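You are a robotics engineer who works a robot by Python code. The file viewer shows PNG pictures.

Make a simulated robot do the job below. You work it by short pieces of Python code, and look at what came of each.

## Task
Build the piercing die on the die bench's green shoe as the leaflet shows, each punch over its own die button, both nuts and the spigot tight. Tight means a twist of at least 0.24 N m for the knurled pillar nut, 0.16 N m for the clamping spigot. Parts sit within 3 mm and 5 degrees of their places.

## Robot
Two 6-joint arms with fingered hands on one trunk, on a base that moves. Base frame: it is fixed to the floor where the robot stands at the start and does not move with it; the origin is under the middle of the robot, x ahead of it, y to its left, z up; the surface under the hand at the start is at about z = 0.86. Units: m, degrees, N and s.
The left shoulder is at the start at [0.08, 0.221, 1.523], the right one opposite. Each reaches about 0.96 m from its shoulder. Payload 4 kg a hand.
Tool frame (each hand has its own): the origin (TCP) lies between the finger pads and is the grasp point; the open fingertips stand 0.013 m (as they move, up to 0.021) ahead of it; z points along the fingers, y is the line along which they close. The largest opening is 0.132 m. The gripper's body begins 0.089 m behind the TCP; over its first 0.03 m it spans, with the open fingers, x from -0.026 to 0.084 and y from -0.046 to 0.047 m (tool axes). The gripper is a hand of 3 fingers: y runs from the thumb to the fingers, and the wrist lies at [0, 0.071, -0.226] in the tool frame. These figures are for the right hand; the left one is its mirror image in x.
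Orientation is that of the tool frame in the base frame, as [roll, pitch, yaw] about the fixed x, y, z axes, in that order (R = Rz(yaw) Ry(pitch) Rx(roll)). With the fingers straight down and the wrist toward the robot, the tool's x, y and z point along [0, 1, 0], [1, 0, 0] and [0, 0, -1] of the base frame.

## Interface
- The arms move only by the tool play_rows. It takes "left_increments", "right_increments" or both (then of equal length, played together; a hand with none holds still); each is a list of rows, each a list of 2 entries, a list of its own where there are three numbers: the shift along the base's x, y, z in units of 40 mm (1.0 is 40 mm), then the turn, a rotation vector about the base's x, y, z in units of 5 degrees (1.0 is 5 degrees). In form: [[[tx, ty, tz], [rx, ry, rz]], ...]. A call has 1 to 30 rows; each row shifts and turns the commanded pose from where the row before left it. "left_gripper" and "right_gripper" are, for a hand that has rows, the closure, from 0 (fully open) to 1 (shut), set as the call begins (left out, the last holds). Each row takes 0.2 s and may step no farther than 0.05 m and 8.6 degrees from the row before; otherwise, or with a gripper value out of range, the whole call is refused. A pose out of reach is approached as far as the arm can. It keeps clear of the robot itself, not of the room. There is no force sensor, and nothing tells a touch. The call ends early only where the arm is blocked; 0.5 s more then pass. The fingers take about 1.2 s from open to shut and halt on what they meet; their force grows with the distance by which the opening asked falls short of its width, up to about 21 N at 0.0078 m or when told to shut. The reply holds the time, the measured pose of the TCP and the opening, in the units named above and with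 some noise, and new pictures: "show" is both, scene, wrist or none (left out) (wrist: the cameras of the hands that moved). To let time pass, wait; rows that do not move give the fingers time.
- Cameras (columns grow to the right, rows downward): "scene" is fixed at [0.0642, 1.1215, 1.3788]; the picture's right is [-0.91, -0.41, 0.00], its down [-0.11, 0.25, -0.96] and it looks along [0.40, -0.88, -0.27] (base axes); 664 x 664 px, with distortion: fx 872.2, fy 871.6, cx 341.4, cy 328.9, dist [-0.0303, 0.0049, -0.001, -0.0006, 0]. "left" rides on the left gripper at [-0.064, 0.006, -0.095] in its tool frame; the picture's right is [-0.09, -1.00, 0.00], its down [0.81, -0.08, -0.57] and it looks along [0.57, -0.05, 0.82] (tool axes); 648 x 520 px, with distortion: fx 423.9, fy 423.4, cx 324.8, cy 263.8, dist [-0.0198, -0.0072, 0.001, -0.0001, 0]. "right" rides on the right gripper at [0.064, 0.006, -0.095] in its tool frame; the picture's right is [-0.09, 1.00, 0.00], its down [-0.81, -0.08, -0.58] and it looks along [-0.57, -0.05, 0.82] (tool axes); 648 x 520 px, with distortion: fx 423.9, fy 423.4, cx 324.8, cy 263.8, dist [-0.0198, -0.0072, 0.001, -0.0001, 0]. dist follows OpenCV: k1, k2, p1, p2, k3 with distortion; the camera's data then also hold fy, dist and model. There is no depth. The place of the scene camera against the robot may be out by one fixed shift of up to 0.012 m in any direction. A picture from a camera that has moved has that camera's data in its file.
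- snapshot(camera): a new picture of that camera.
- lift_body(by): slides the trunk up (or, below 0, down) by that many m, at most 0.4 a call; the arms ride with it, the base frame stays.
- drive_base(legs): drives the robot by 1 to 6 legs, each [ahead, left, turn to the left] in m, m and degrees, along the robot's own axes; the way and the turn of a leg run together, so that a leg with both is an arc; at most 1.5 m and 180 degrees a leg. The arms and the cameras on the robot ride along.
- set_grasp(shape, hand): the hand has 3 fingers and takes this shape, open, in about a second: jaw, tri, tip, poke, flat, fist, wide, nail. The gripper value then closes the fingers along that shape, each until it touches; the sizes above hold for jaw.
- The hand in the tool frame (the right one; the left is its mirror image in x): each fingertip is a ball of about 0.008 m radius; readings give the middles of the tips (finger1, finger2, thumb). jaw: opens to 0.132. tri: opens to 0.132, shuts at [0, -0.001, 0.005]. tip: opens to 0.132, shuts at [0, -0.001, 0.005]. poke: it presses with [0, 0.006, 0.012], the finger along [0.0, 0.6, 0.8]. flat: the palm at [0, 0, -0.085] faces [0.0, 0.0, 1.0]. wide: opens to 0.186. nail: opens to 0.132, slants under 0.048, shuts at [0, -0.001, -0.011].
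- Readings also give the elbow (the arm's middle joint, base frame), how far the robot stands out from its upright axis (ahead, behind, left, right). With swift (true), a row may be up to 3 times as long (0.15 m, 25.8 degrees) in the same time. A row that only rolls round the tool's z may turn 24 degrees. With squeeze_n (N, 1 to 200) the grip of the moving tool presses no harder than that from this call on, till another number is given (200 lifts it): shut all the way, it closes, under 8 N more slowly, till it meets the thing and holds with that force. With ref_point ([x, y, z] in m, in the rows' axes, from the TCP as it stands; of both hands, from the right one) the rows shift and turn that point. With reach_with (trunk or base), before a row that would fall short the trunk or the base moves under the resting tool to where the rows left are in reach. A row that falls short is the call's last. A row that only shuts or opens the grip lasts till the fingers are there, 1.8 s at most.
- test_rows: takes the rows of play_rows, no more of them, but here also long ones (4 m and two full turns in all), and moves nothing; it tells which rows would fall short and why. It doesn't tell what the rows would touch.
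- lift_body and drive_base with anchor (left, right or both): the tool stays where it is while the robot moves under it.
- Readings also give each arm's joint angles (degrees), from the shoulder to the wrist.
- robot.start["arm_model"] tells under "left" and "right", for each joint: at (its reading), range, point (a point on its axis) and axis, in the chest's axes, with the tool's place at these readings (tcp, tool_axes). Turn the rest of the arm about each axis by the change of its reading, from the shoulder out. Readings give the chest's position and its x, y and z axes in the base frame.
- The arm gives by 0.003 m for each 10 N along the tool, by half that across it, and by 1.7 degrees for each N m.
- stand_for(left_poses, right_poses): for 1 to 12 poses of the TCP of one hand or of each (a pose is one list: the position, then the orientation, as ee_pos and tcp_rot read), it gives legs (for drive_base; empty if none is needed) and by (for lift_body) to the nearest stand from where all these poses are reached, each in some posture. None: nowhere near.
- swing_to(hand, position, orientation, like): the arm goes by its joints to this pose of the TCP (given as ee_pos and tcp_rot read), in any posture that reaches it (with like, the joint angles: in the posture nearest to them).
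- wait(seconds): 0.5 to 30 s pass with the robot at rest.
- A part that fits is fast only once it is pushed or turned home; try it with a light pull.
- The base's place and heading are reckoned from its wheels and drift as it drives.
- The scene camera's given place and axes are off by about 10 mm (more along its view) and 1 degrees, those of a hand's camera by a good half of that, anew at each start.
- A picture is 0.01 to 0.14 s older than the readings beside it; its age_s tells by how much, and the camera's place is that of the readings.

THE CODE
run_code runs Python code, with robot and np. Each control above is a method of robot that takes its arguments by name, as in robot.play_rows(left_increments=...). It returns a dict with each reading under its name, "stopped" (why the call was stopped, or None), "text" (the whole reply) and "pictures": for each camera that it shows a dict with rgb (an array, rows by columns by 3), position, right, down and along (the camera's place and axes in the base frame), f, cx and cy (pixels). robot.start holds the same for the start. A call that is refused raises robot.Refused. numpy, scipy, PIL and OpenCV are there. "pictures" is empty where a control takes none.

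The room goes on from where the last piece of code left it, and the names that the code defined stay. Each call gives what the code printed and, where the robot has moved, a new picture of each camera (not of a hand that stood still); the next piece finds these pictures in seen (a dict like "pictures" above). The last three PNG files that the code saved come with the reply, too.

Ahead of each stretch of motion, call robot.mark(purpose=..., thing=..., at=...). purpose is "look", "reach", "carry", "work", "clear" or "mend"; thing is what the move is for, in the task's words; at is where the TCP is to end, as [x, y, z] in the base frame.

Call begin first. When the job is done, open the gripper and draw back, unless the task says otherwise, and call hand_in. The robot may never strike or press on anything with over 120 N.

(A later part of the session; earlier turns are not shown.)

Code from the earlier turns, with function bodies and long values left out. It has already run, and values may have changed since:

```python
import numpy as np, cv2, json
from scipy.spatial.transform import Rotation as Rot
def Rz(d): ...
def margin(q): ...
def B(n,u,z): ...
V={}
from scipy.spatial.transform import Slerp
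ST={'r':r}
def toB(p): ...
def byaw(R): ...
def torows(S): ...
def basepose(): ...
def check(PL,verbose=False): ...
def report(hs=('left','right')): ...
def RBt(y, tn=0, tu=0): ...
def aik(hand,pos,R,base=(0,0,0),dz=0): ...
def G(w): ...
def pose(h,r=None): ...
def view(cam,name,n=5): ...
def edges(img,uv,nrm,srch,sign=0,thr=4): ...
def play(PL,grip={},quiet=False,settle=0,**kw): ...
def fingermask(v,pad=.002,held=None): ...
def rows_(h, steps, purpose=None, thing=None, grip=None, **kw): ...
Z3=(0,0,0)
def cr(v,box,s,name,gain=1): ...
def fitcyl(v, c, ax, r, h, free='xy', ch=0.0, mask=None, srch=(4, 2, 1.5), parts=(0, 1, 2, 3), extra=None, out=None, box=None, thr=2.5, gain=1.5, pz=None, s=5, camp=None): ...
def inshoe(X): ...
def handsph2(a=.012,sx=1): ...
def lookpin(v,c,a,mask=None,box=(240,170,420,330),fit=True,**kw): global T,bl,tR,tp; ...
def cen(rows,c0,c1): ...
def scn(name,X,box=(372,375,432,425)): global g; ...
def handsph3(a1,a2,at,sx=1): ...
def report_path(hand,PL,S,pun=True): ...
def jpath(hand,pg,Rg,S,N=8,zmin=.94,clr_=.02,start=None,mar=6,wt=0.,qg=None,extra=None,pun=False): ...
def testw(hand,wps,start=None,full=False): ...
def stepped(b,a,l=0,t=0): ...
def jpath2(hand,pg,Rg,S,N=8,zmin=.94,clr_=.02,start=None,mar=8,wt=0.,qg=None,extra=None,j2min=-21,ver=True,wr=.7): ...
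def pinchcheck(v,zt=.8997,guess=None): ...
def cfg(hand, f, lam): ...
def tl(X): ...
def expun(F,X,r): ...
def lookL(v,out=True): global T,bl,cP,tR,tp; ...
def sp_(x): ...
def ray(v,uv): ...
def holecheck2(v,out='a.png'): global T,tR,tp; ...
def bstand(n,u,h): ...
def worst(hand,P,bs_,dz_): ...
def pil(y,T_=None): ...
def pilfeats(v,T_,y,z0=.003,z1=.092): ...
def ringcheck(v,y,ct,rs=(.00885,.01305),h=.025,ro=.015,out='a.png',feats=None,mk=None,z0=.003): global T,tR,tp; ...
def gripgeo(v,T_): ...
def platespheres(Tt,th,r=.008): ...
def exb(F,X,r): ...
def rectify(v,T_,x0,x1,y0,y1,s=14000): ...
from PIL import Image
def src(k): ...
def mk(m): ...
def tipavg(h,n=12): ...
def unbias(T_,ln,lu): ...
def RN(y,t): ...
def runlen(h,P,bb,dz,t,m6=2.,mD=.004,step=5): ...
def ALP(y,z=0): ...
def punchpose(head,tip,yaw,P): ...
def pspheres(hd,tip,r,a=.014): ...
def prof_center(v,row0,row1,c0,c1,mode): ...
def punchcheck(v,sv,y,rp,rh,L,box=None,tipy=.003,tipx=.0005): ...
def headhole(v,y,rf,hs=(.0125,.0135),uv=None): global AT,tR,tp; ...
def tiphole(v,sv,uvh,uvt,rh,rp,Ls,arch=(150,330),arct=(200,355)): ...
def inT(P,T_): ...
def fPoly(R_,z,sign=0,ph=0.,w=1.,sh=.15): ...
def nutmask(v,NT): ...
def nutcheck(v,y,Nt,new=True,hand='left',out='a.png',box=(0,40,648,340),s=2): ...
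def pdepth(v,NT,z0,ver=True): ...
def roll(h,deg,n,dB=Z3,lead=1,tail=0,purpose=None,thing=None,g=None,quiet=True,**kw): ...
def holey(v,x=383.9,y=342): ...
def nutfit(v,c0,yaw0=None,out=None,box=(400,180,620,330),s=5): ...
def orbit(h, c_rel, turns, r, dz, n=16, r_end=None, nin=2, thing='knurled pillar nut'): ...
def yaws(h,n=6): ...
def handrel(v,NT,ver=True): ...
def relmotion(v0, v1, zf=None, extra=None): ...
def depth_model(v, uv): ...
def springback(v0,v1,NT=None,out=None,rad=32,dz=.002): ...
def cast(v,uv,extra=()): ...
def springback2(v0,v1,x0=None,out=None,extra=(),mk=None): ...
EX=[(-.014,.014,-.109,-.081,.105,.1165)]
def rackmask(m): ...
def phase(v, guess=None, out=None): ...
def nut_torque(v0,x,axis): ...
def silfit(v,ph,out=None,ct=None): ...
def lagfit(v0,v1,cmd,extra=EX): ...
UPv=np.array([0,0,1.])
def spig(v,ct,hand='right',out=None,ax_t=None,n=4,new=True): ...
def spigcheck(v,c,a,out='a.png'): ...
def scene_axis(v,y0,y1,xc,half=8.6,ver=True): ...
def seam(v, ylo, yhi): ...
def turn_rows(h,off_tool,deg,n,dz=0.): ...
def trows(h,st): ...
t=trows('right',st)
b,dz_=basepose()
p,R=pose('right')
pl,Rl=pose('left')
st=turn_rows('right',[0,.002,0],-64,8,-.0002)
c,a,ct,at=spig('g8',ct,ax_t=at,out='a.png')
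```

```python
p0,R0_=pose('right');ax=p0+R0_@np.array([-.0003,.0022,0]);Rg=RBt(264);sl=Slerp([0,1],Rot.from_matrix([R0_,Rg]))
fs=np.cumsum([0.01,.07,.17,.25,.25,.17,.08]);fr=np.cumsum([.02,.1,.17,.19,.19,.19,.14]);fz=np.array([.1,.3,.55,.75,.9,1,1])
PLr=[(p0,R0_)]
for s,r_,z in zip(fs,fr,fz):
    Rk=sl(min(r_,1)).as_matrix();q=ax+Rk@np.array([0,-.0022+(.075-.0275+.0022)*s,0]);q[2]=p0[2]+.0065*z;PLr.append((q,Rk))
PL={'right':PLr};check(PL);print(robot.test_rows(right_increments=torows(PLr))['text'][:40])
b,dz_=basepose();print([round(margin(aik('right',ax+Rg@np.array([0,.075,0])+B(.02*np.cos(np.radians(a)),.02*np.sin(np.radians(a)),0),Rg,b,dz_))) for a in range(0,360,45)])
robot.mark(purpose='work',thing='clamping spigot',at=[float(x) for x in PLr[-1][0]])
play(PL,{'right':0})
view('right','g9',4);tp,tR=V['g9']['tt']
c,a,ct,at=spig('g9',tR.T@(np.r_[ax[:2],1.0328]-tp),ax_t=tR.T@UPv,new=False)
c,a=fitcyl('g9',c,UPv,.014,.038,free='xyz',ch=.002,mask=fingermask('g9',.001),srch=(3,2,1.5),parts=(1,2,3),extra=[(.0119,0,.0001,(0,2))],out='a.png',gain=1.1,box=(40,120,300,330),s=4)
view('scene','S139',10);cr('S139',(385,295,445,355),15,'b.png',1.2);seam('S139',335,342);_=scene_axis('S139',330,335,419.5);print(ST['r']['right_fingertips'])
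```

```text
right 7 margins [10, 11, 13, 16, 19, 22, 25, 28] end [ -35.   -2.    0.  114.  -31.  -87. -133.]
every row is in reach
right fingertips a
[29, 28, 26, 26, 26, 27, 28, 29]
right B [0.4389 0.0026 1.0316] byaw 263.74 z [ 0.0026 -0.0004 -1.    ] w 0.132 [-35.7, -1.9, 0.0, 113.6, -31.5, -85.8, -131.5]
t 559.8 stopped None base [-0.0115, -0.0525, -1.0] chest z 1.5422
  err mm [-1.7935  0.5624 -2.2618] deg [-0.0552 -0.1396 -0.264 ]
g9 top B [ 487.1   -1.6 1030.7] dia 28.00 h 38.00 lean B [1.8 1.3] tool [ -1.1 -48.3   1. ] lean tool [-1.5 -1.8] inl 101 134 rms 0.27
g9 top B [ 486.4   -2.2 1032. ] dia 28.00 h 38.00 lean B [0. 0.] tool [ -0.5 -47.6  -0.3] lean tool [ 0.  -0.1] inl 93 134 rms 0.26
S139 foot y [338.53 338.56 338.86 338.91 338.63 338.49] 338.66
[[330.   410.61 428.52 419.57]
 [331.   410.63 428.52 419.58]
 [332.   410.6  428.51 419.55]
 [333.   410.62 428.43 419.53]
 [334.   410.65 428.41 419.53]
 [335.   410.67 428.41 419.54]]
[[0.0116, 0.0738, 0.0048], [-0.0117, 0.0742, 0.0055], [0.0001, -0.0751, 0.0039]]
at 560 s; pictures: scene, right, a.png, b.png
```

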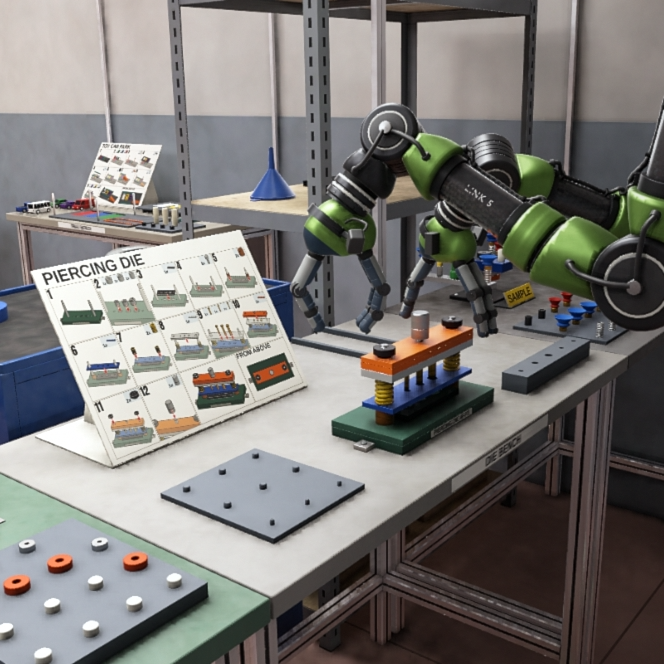

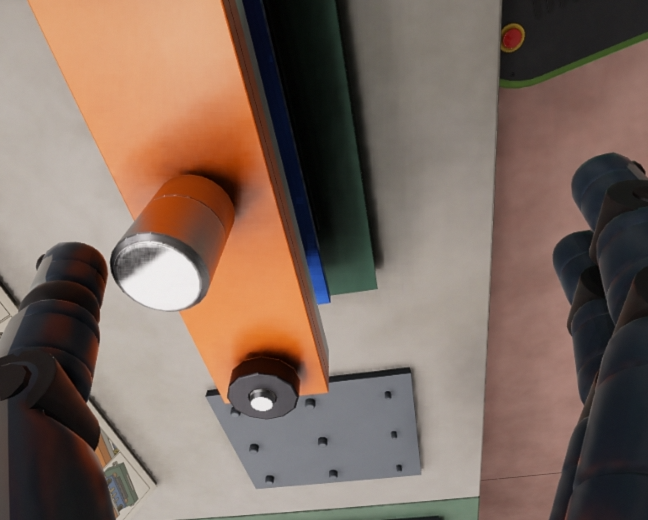

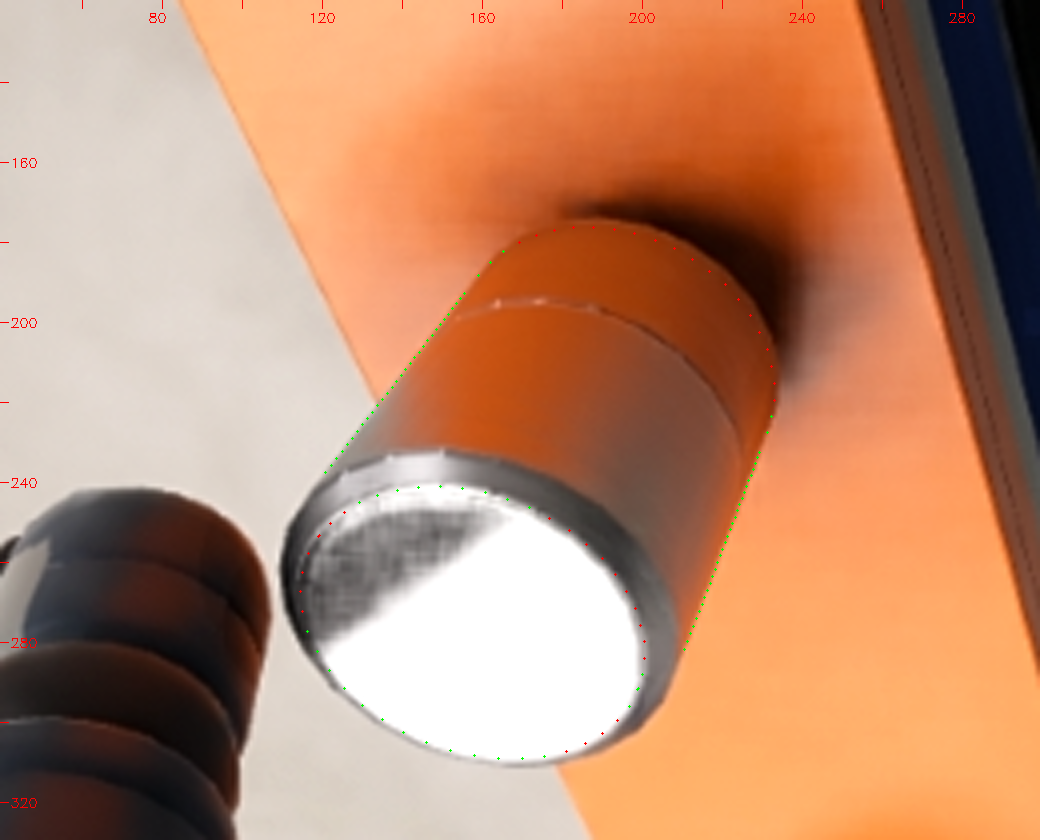

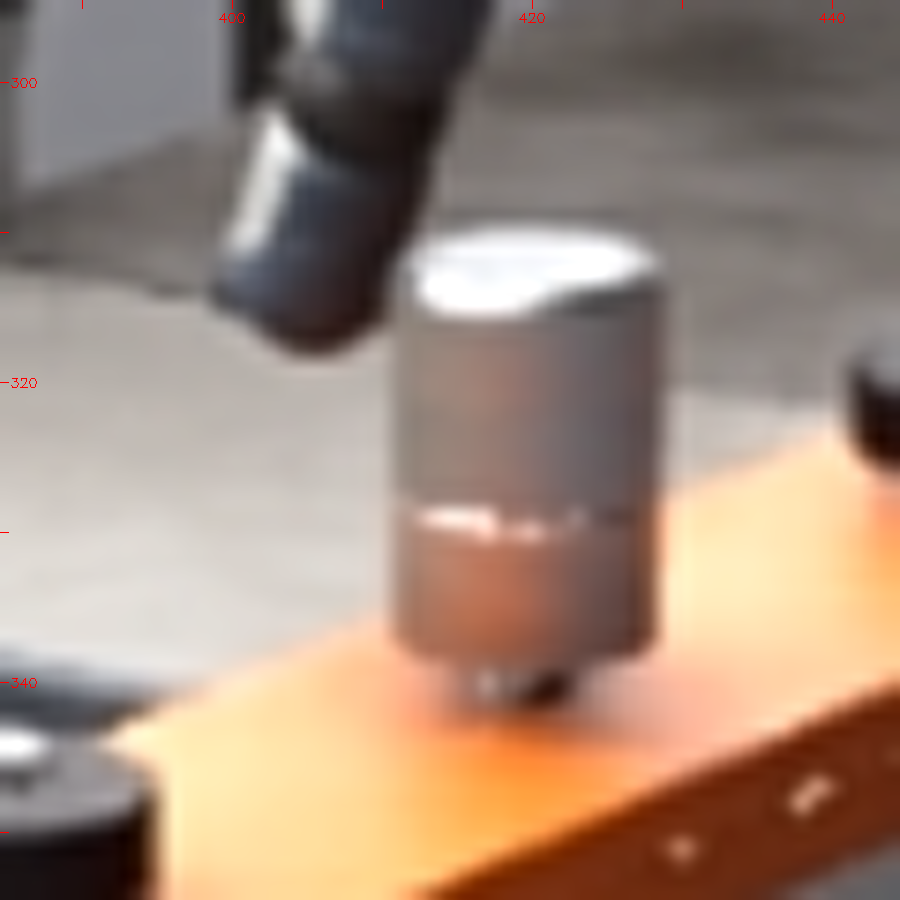

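```python
tp,tR=V['g9']['tt'];crel=toB(tR@(np.array([0,-.0751,0])-np.array([-.0005,-.0476,0])));print(crel*1000)
crel=orbit('right',crel,1,.0182,-.003,n=15,thing='clamping spigot')
def spigstate(v,s,y0=335,y1=343):
    view('right',v,4);tp,tR=V[v]['tt']
    c,a=fitcyl(v,np.r_[B(.4868,-.0022,0)[:2],zt_],UPv,.014,.038,free='xyz',ch=.002,mask=fingermask(v,.001),srch=(8,4,2,1.5),parts=(1,2,3),extra=[(.0119,0,.0001,(0,2))],out='a.png',gain=1.1,box=(30,120,290,330),s=4)
    view('scene',s,10);cr(s,(385,295,445,355),15,'b.png',1.2);seam(s,y0,y1);ys,o_=scene_axis(s,324,336,419.5,ver=False);print('axis x',((o_[0]+o_[1])/2).round(2),ST['r']['right_fingertips'][2]);return c
zt_=1.031;c=spigstate('g10','S140',336,343)
```

```text
[27.2812 -3.4975  0.072 ]
cmd [-9.2289  1.1832 -3.    ] moved [-8.0669  1.6539 -3.9   ] now [ 430.9025    2.7337 1028.6   ] w 0.132 t 563.4 None
g10 top B [ 486.4   -2.7 1030.9] dia 28.00 h 38.00 lean B [0. 0.] tool [  0.9 -55.8  -2.6] lean tool [ 0.2 -0.3] inl 96 134 rms 0.22
S140 foot y [339.25 339.44 342.9  339.58 339.4  339.27] 339.39
axis x [419.7  419.63 419.63 419.63 419.63 419.65 419.56 419.55 419.53 419.52 419.53 419.54 419.55] [-0.0006, -0.0778, 0.0027]
at 563 s; pictures: scene, right, a.png, b.png
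```

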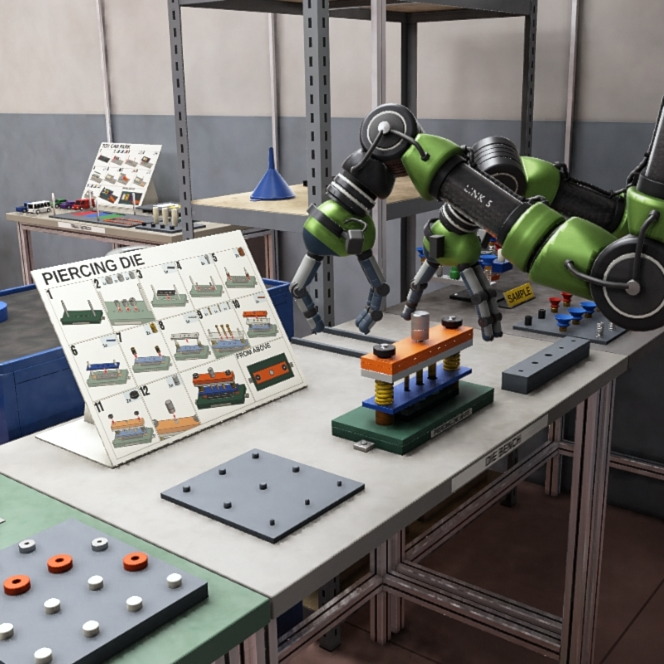

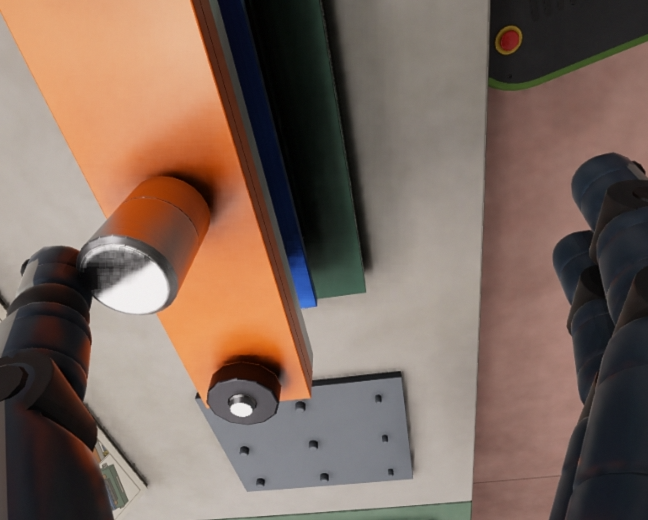

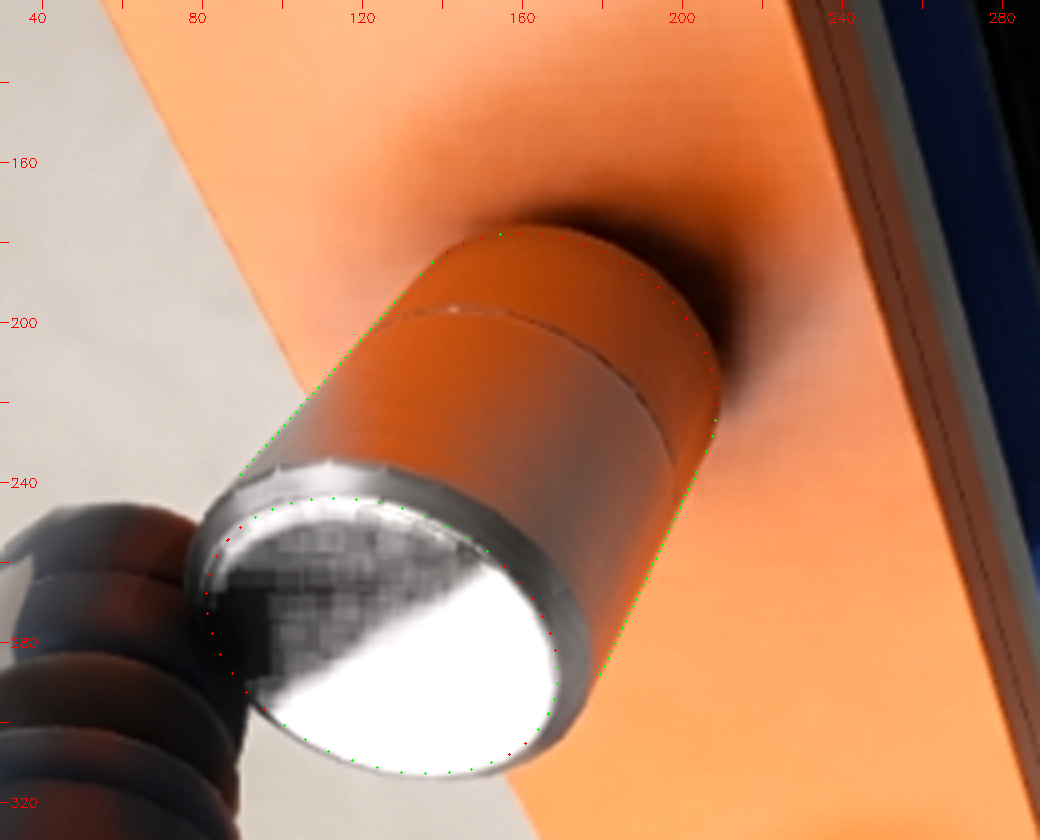

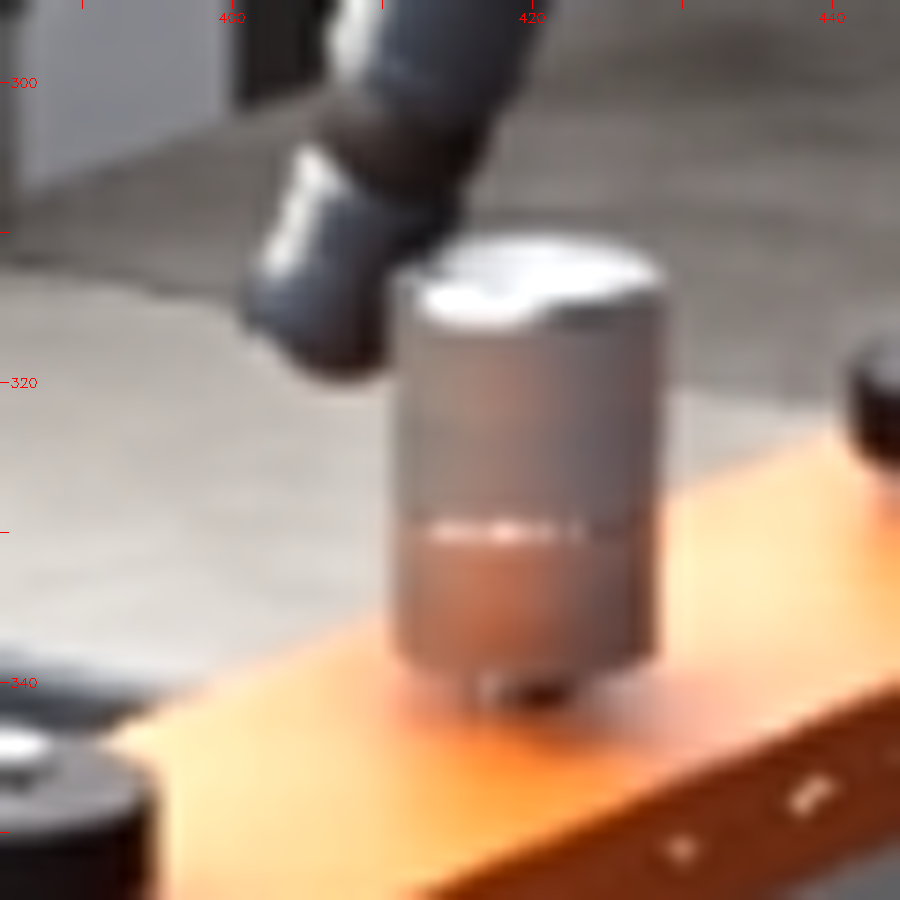

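```python
crel=orbit('right',crel,2,.0175,-.003,n=15,thing='clamping spigot')
zt_=1.028;c=spigstate('g11','S141',338,344)
```

```text
cmd [-0.6943  0.089  -3.    ] moved [ 1.241  -0.9486 -2.5   ] now [ 432.1436    1.7851 1026.1   ] w 0.1316 t 570.1 None
g11 top B [ 486.5   -3.3 1029.6] dia 28.00 h 38.00 lean B [0. 0.] tool [  0.2 -54.7  -2.8] lean tool [ 0.3 -0.4] inl 101 134 rms 0.28
S141 foot y [343.13 343.08 342.93 343.97 344.01 343.98] 343.04
axis x [419.71 419.68 419.62 419.62 419.58 419.59 419.67 419.61 419.54 419.51 419.52 419.54 419.54] [-0.0003, -0.0766, 0.0023]
at 570 s; pictures: scene, a.png, b.png
```

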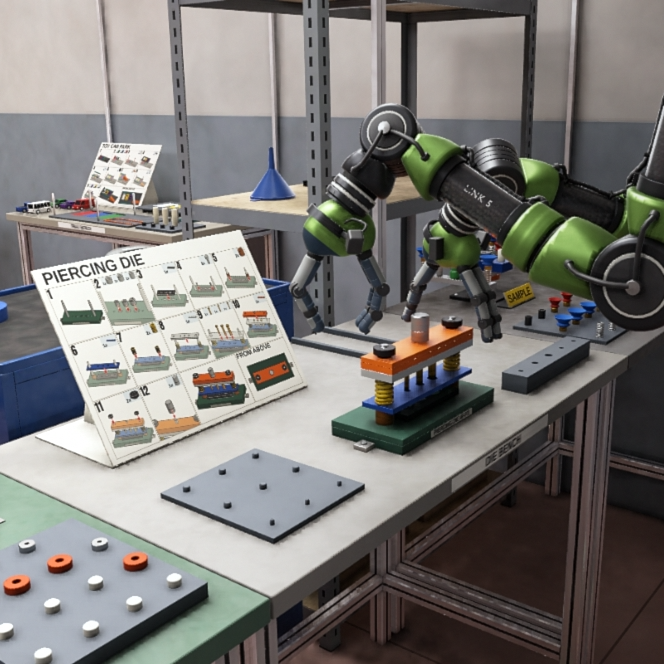

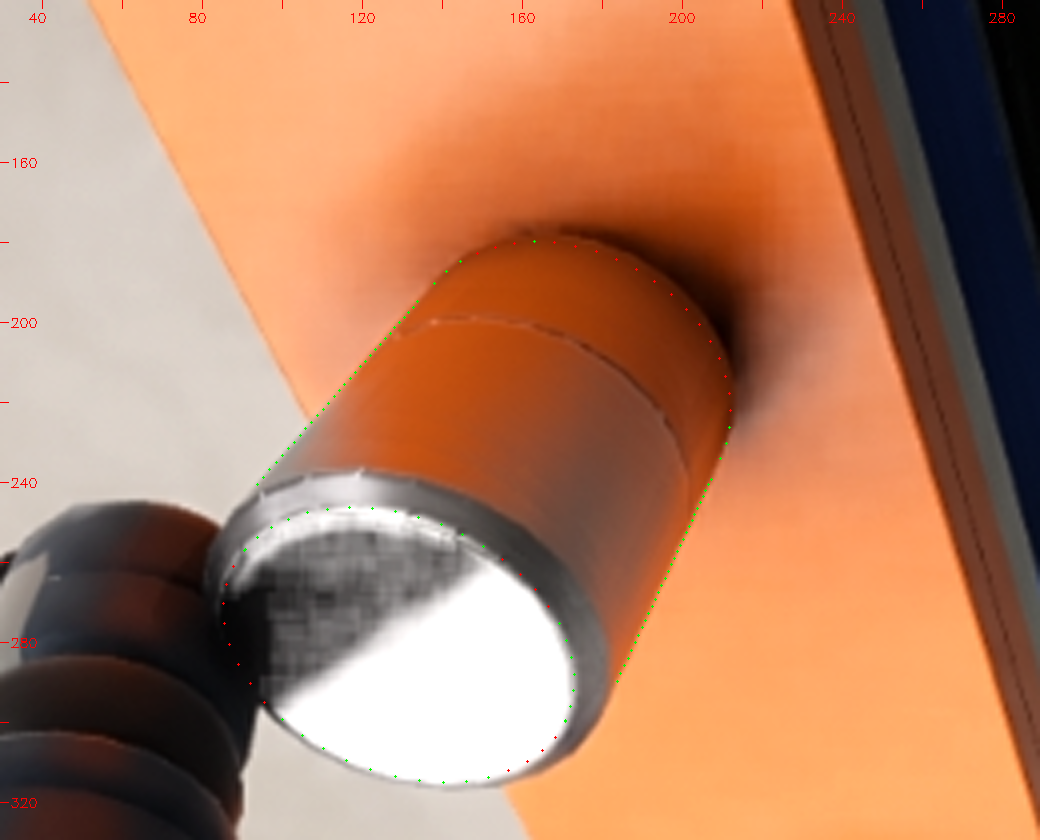

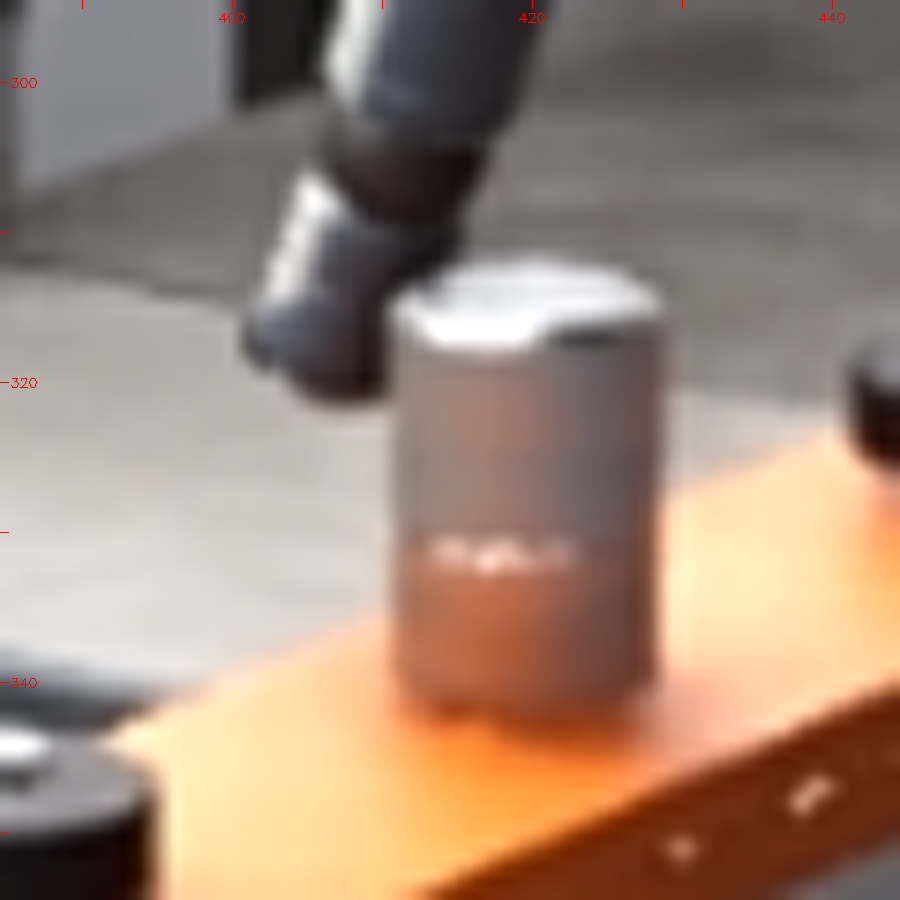

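```python
def topy(v,y):
    xs=np.arange(418.,424);E,ok=edges(V[v]['rgb'],np.c_[xs,np.full(6,y)],np.tile([0,1.],(6,1)),2.5,1,3);return np.mean(E[ok,1])
print([round(topy(s,y),2) for s,y in (('S139',309.6),('S140',310.3),('S141',311.9))])
crel=orbit('right',crel,2,.0175,-.003,n=15,thing='clamping spigot')
zt_=1.026;c=spigstate('g12','S142',338,344);print(topy('S142',313.5))
```

```text
[np.float64(309.89), np.float64(310.42), np.float64(312.1)]
cmd [ 0.  0. -3.] moved [ 0.0841 -1.7242 -3.1   ] now [ 432.2276    0.0609 1023.    ] w 0.1313 t 576.8 None
g12 top B [ 486.4   -3.6 1027.6] dia 28.00 h 38.00 lean B [0. 0.] tool [ -0.4 -54.2  -3.4] lean tool [ 0.1 -0.3] inl 97 134 rms 0.23
S142 foot y [342.53 342.74 343.23 343.29 343.04 342.55] 342.9
axis x [419.97 419.7  419.62 419.6  419.58 419.56 419.57 419.6  419.58 419.42 419.51 419.53 419.56] [-0.0003, -0.0766, 0.0023]
313.9700348176244
at 577 s; pictures: scene, right, a.png, b.png
```

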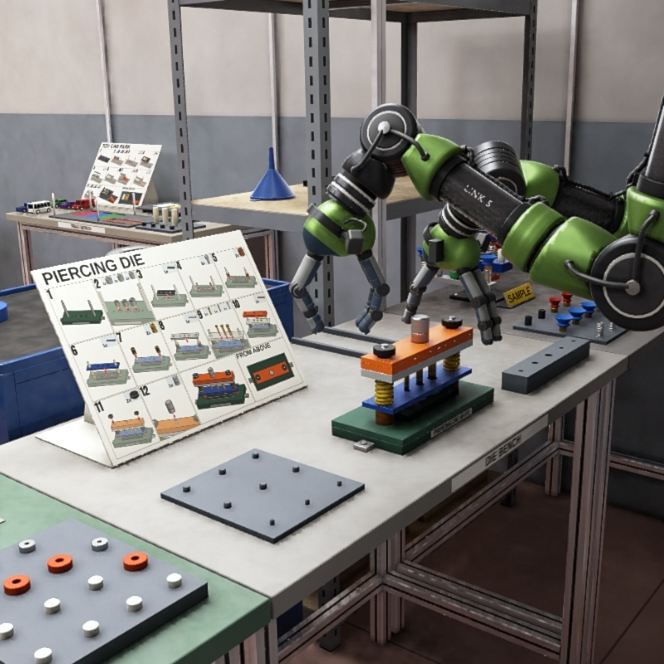

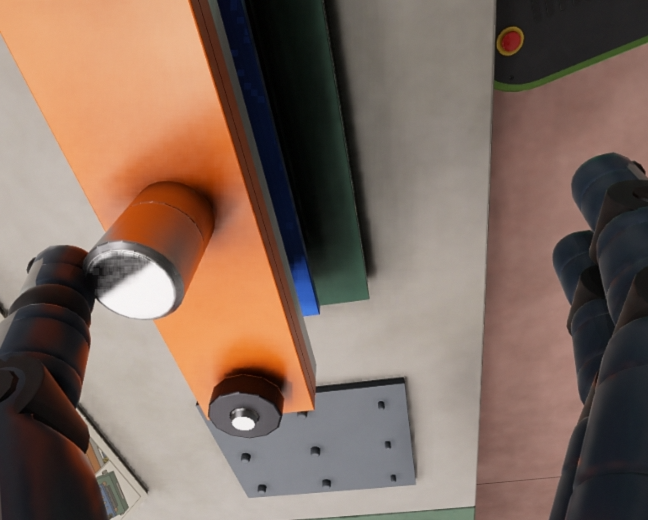

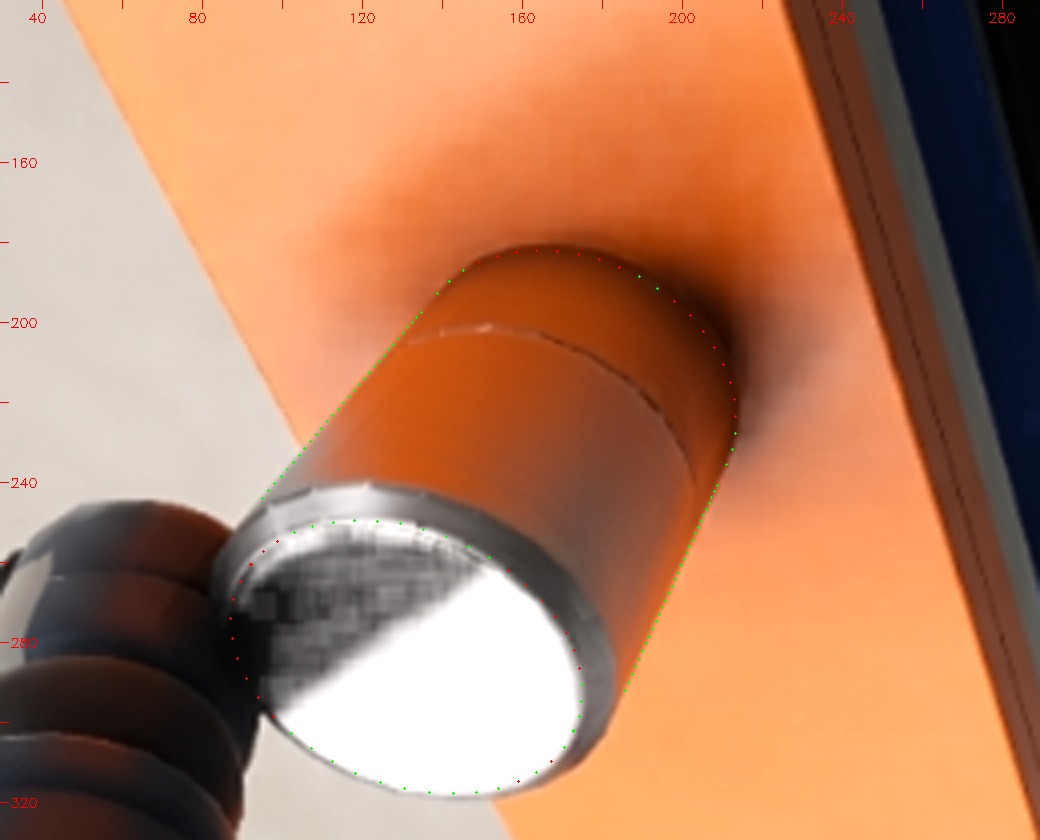

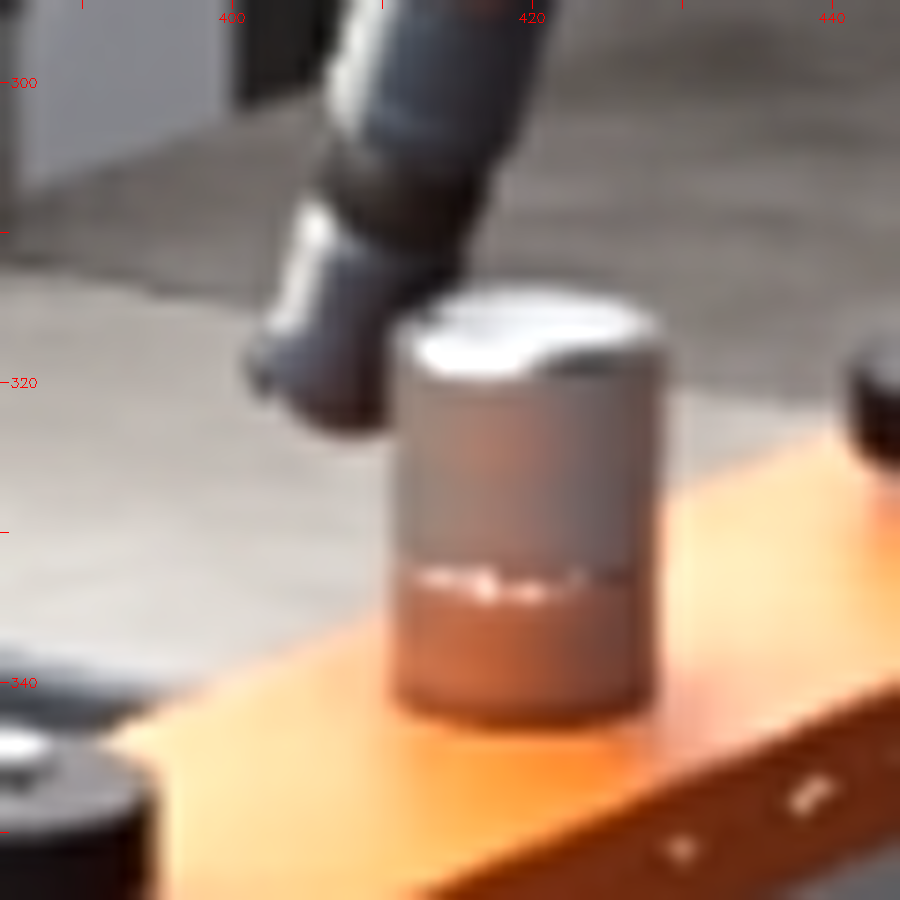

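```python
p0,R0_=V['g12']['tt'];axS=p0+R0_@np.array([-.0002,-.0560,-.0034])  # unloaded
Rg=RBt(286);pg=axS-Rg@np.array([.002,.0015,-.0065]);dd=toB(pg-p0);dy=286-byaw(R0_)%360;print(dd*1000,dy)
d1=dd*[.5,.5,0]
rows_('right',[(d1*.4,[0,0,2]),(d1*.6,[0,0,4])],'reach','clamping spigot')
d2=dd-d1
st=[(d2*k,[0,0,(dy-6)*k]) for k in (.3,.3,.22,.12,.06)]+[(Z3,Z3)]
rows_('right',st,'reach','clamping spigot',grip=G(.037),squeeze_n=200)
view('right','g13',6)
c,a=fitcyl('g13',axS,UPv,.014,.038,free='xyz',ch=.002,mask=fingermask('g13',.001),srch=(8,4,2,1.5),parts=(1,2,3),extra=[(.0119,0,.0001,(0,2))],out='a.png',gain=1.1,box=(200,120,440,350),s=4)
```

```text
[56.5782 -3.4244 -2.8513] 22.116581470966423
cmd [28.2891 -1.7122  0.    ] moved [26.3774  0.3526  0.3   ] now [ 458.605     0.4135 1023.3   ] w 0.132 t 578.4 None
cmd [28.2891 -1.7122 -2.8513] moved [28.917  -2.2494 -4.4   ] now [ 487.522    -1.8359 1018.9   ] w 0.0363 t 580.3 None
g13 top B [ 485.7   -3.5 1027.8] dia 28.00 h 38.00 lean B [0. 0.] tool [ 1.7  1.9 -8.7] lean tool [ 0.2 -0.1] inl 85 134 rms 0.37
at 580 s; pictures: scene, right, a.png
```

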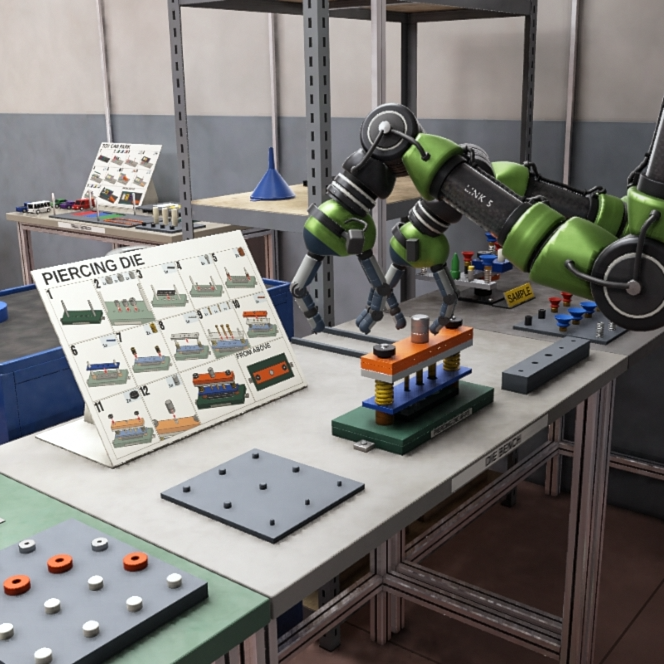

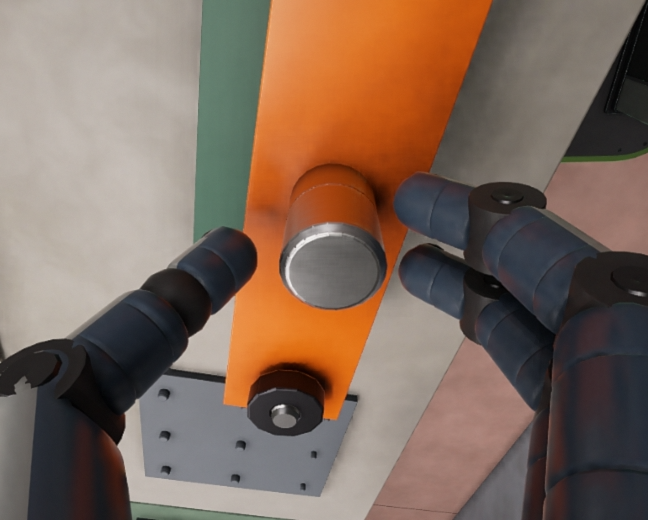

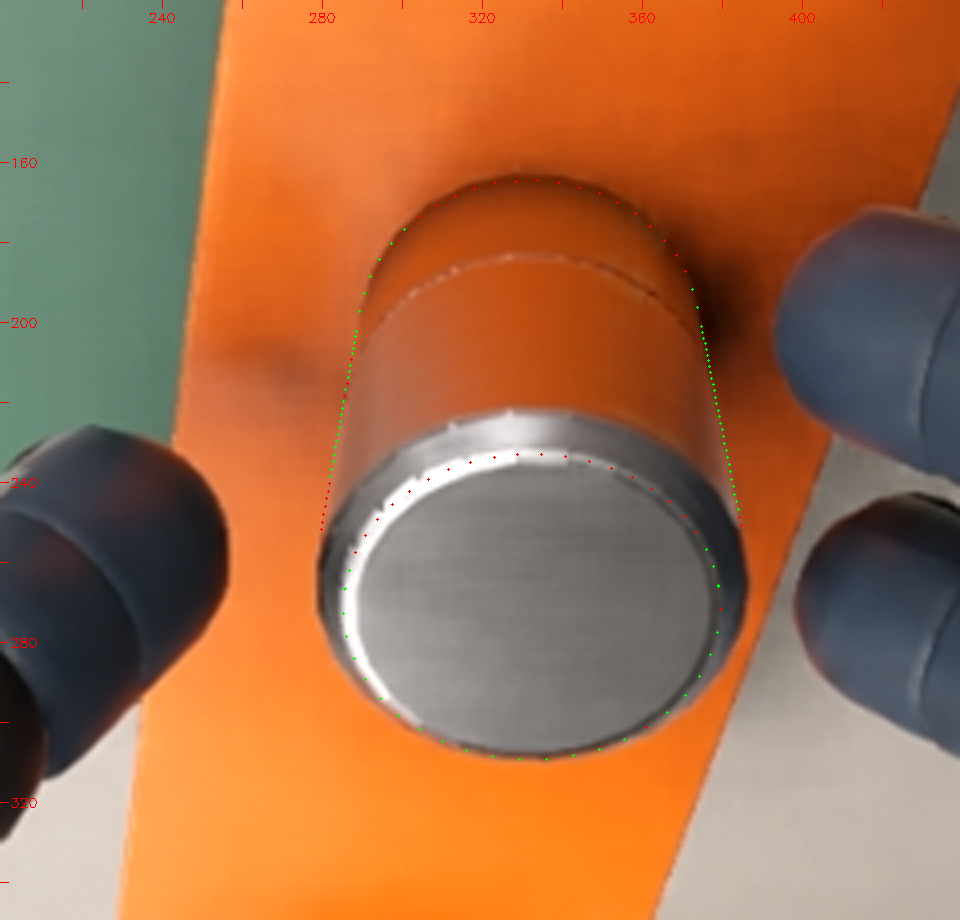

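```python
st=[(Z3,Z3)]+turn_rows('right',[.0017,.0019,0],-30,5)
rows_('right',st,'work','clamping spigot',grip=1,squeeze_n=200)
view('right','g14',8);print(ST['r']['right_fingertips'],'lag',byaw(V['g14']['tt'][1])-byaw(V['g13']['tt'][1])+30)
c,a=fitcyl('g14',c,UPv,.014,.038,free='xyz',ch=.002,mask=fingermask('g14',.001),srch=(12,6,3,2,1.5),parts=(1,2,3),extra=[(.0119,0,.0001,(0,2))],out='a.png',gain=1.1,box=(200,120,440,350),s=4)
view('scene','S143',10);cr('S143',(385,295,445,355),15,'b.png',1.2)
```

```text
cmd [ 0.8954 -0.9695  0.    ] moved [ 1.6489 -0.0356 -0.1   ] now [ 489.1708   -1.8714 1018.8   ] w 0.0201 t 583.1 None
[[0.0121, 0.0174, 0.0052], [-0.0123, 0.0172, 0.0051], [-0.0004, -0.0166, 0.0025]] lag 0.508351815640026
g14 top B [ 484.6   -3.1 1028. ] dia 28.00 h 38.00 lean B [0. 0.] tool [  2.8   2.5 -10. ] lean tool [ 0.5 -0. ] inl 51 134 rms 0.29
at 583 s; pictures: scene, right, a.png, b.png
```

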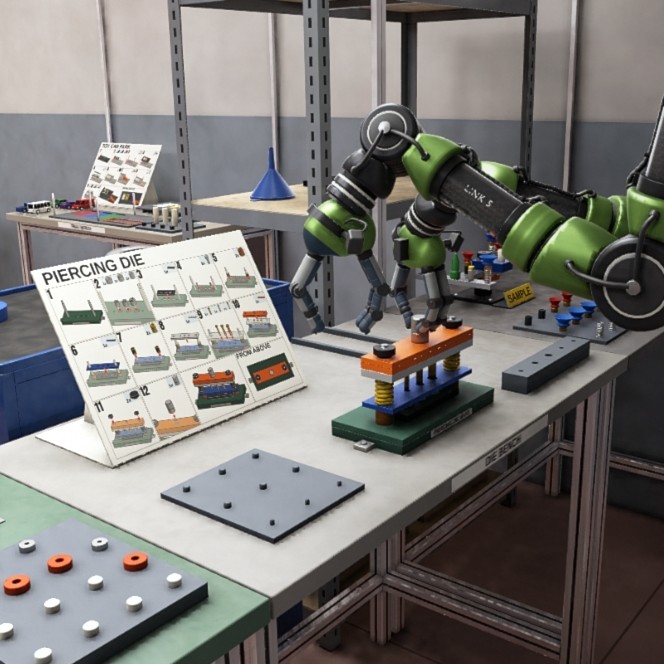

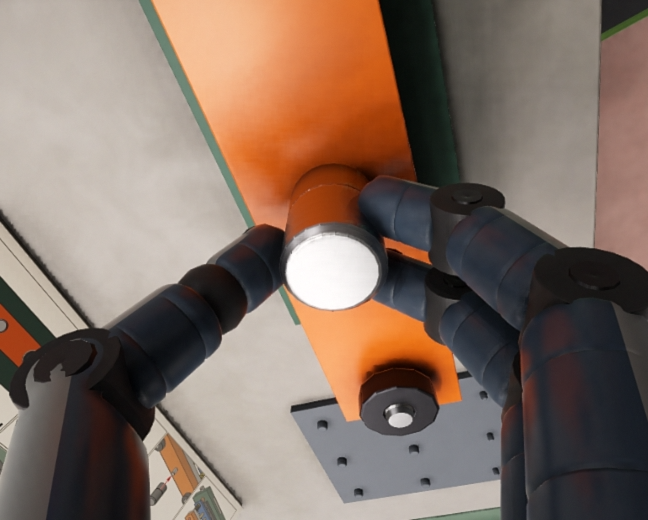

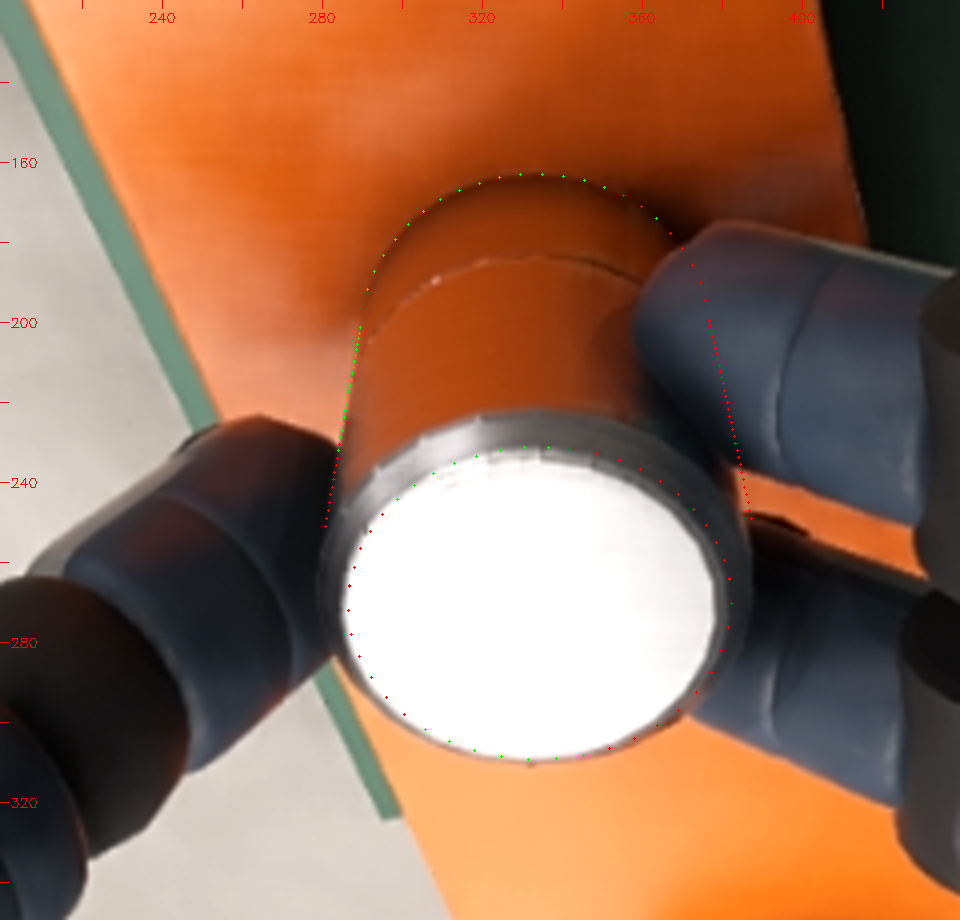

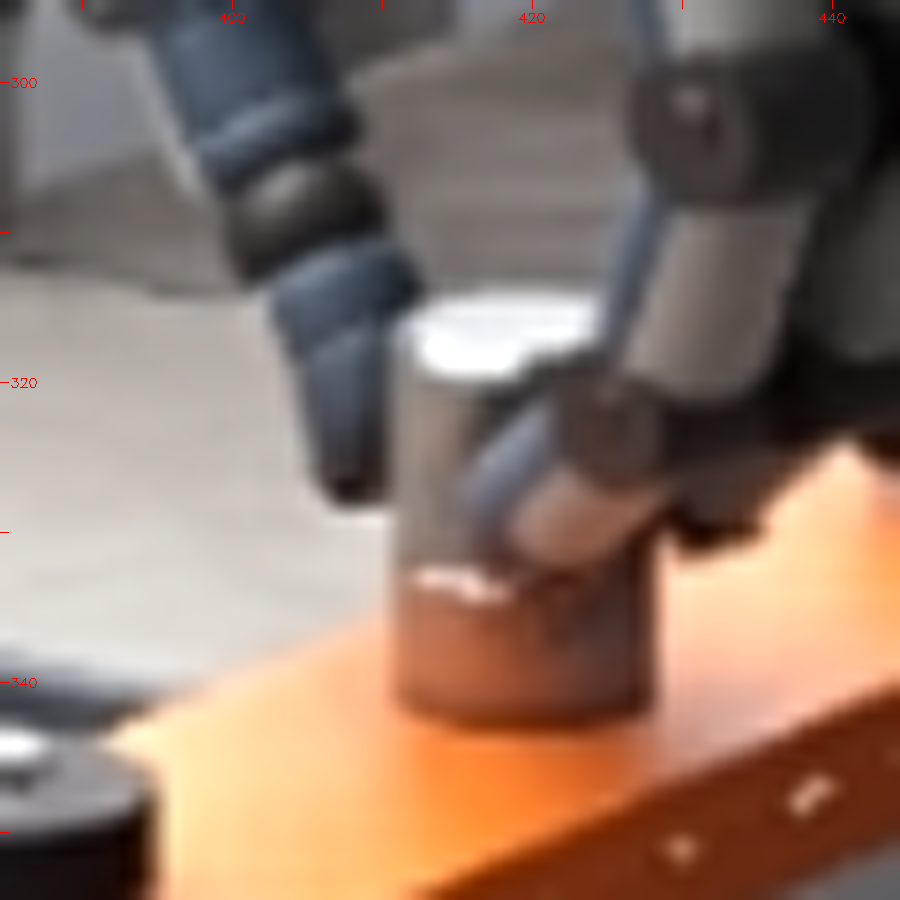

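```python
EXS=[(-.014,.014,-.014,.014,.1,.141),(-.014,.014,-.109,-.081,.105,.1165)]
print(EX)
report(('right',))
try:
    x=lagfit('g13','g14',-30,extra=EXS)
except Exception as e: print('err',e)
Image.fromarray(np.hstack([V['g13']['rgb'],V['g14']['rgb']]).astype(np.uint8)).save('a.png')
```

```text
[(-0.014, 0.014, -0.109, -0.081, 0.105, 0.1165)]
right B [ 0.4877 -0.001   1.018 ] byaw 256.41 z [-0.0021 -0.0093 -1.    ] w 0.0201 [-31.0, 3.7, 0.0, 105.0, -32.9, -84.9, -127.9]
t 583.1 stopped None base [-0.0115, -0.0525, -1.0] chest z 1.5428
g14 shift [ 1.  -0.7 -0.9] tilt [-0.22 -0.12] lag 0.55 deg = 0.32 Nm (reading lag 0.51)  377 1081 
at 583 s; pictures: a.png
```

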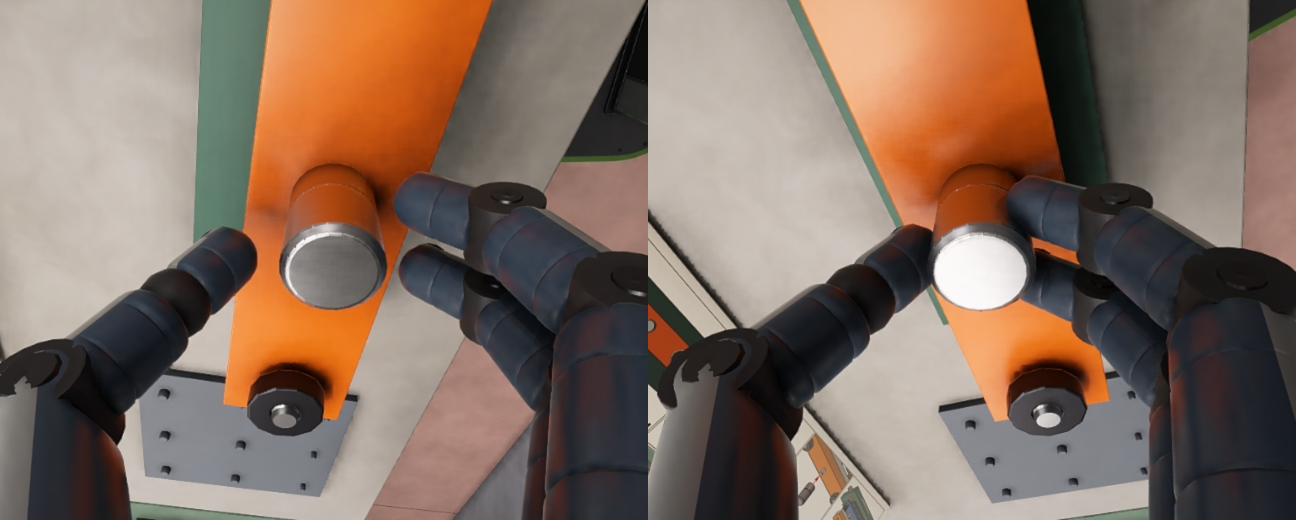

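```python
st=turn_rows('right',[.0017,.0019,0],-25,6)
print(trows('right',st)[:300])
rows_('right',st,'work','clamping spigot')
view('right','g15',8)
report(('right',))
x=lagfit('g14','g15',-25,extra=EXS)
Image.fromarray(np.hstack([V['g14']['rgb'],V['g15']['rgb']]).astype(np.uint8)).save('a.png')
```

```text
every row is in reach
right fingertips at the last pose, as now bent (base frame): [[0.455, -0.105, 1.014], [0.475, -0.091, 1.014], [0.486, -0.126, 1.016]]
cmd [ 0.2992 -1.0623  0.    ] moved [-1.7556 -4.911  -0.8   ] now [ 487.4152   -6.7824 1018.    ] w 0.0192 t 584.7 None
right B [ 0.4866 -0.0062  1.0183] byaw 231.28 z [-0.0026 -0.0065 -1.    ] w 0.0192 [-32.1, 7.7, 0.0, 100.2, -40.4, -99.1, -107.4]
t 584.7 stopped None base [-0.0116, -0.0526, -1.1] chest z 1.5434
g15 shift [-1.5 -3.7  0.8] tilt [ 0.14 -0.13] lag 0.26 deg = 0.15 Nm (reading lag -0.13)  360 1344
at 585 s; pictures: scene, right, a.png
```

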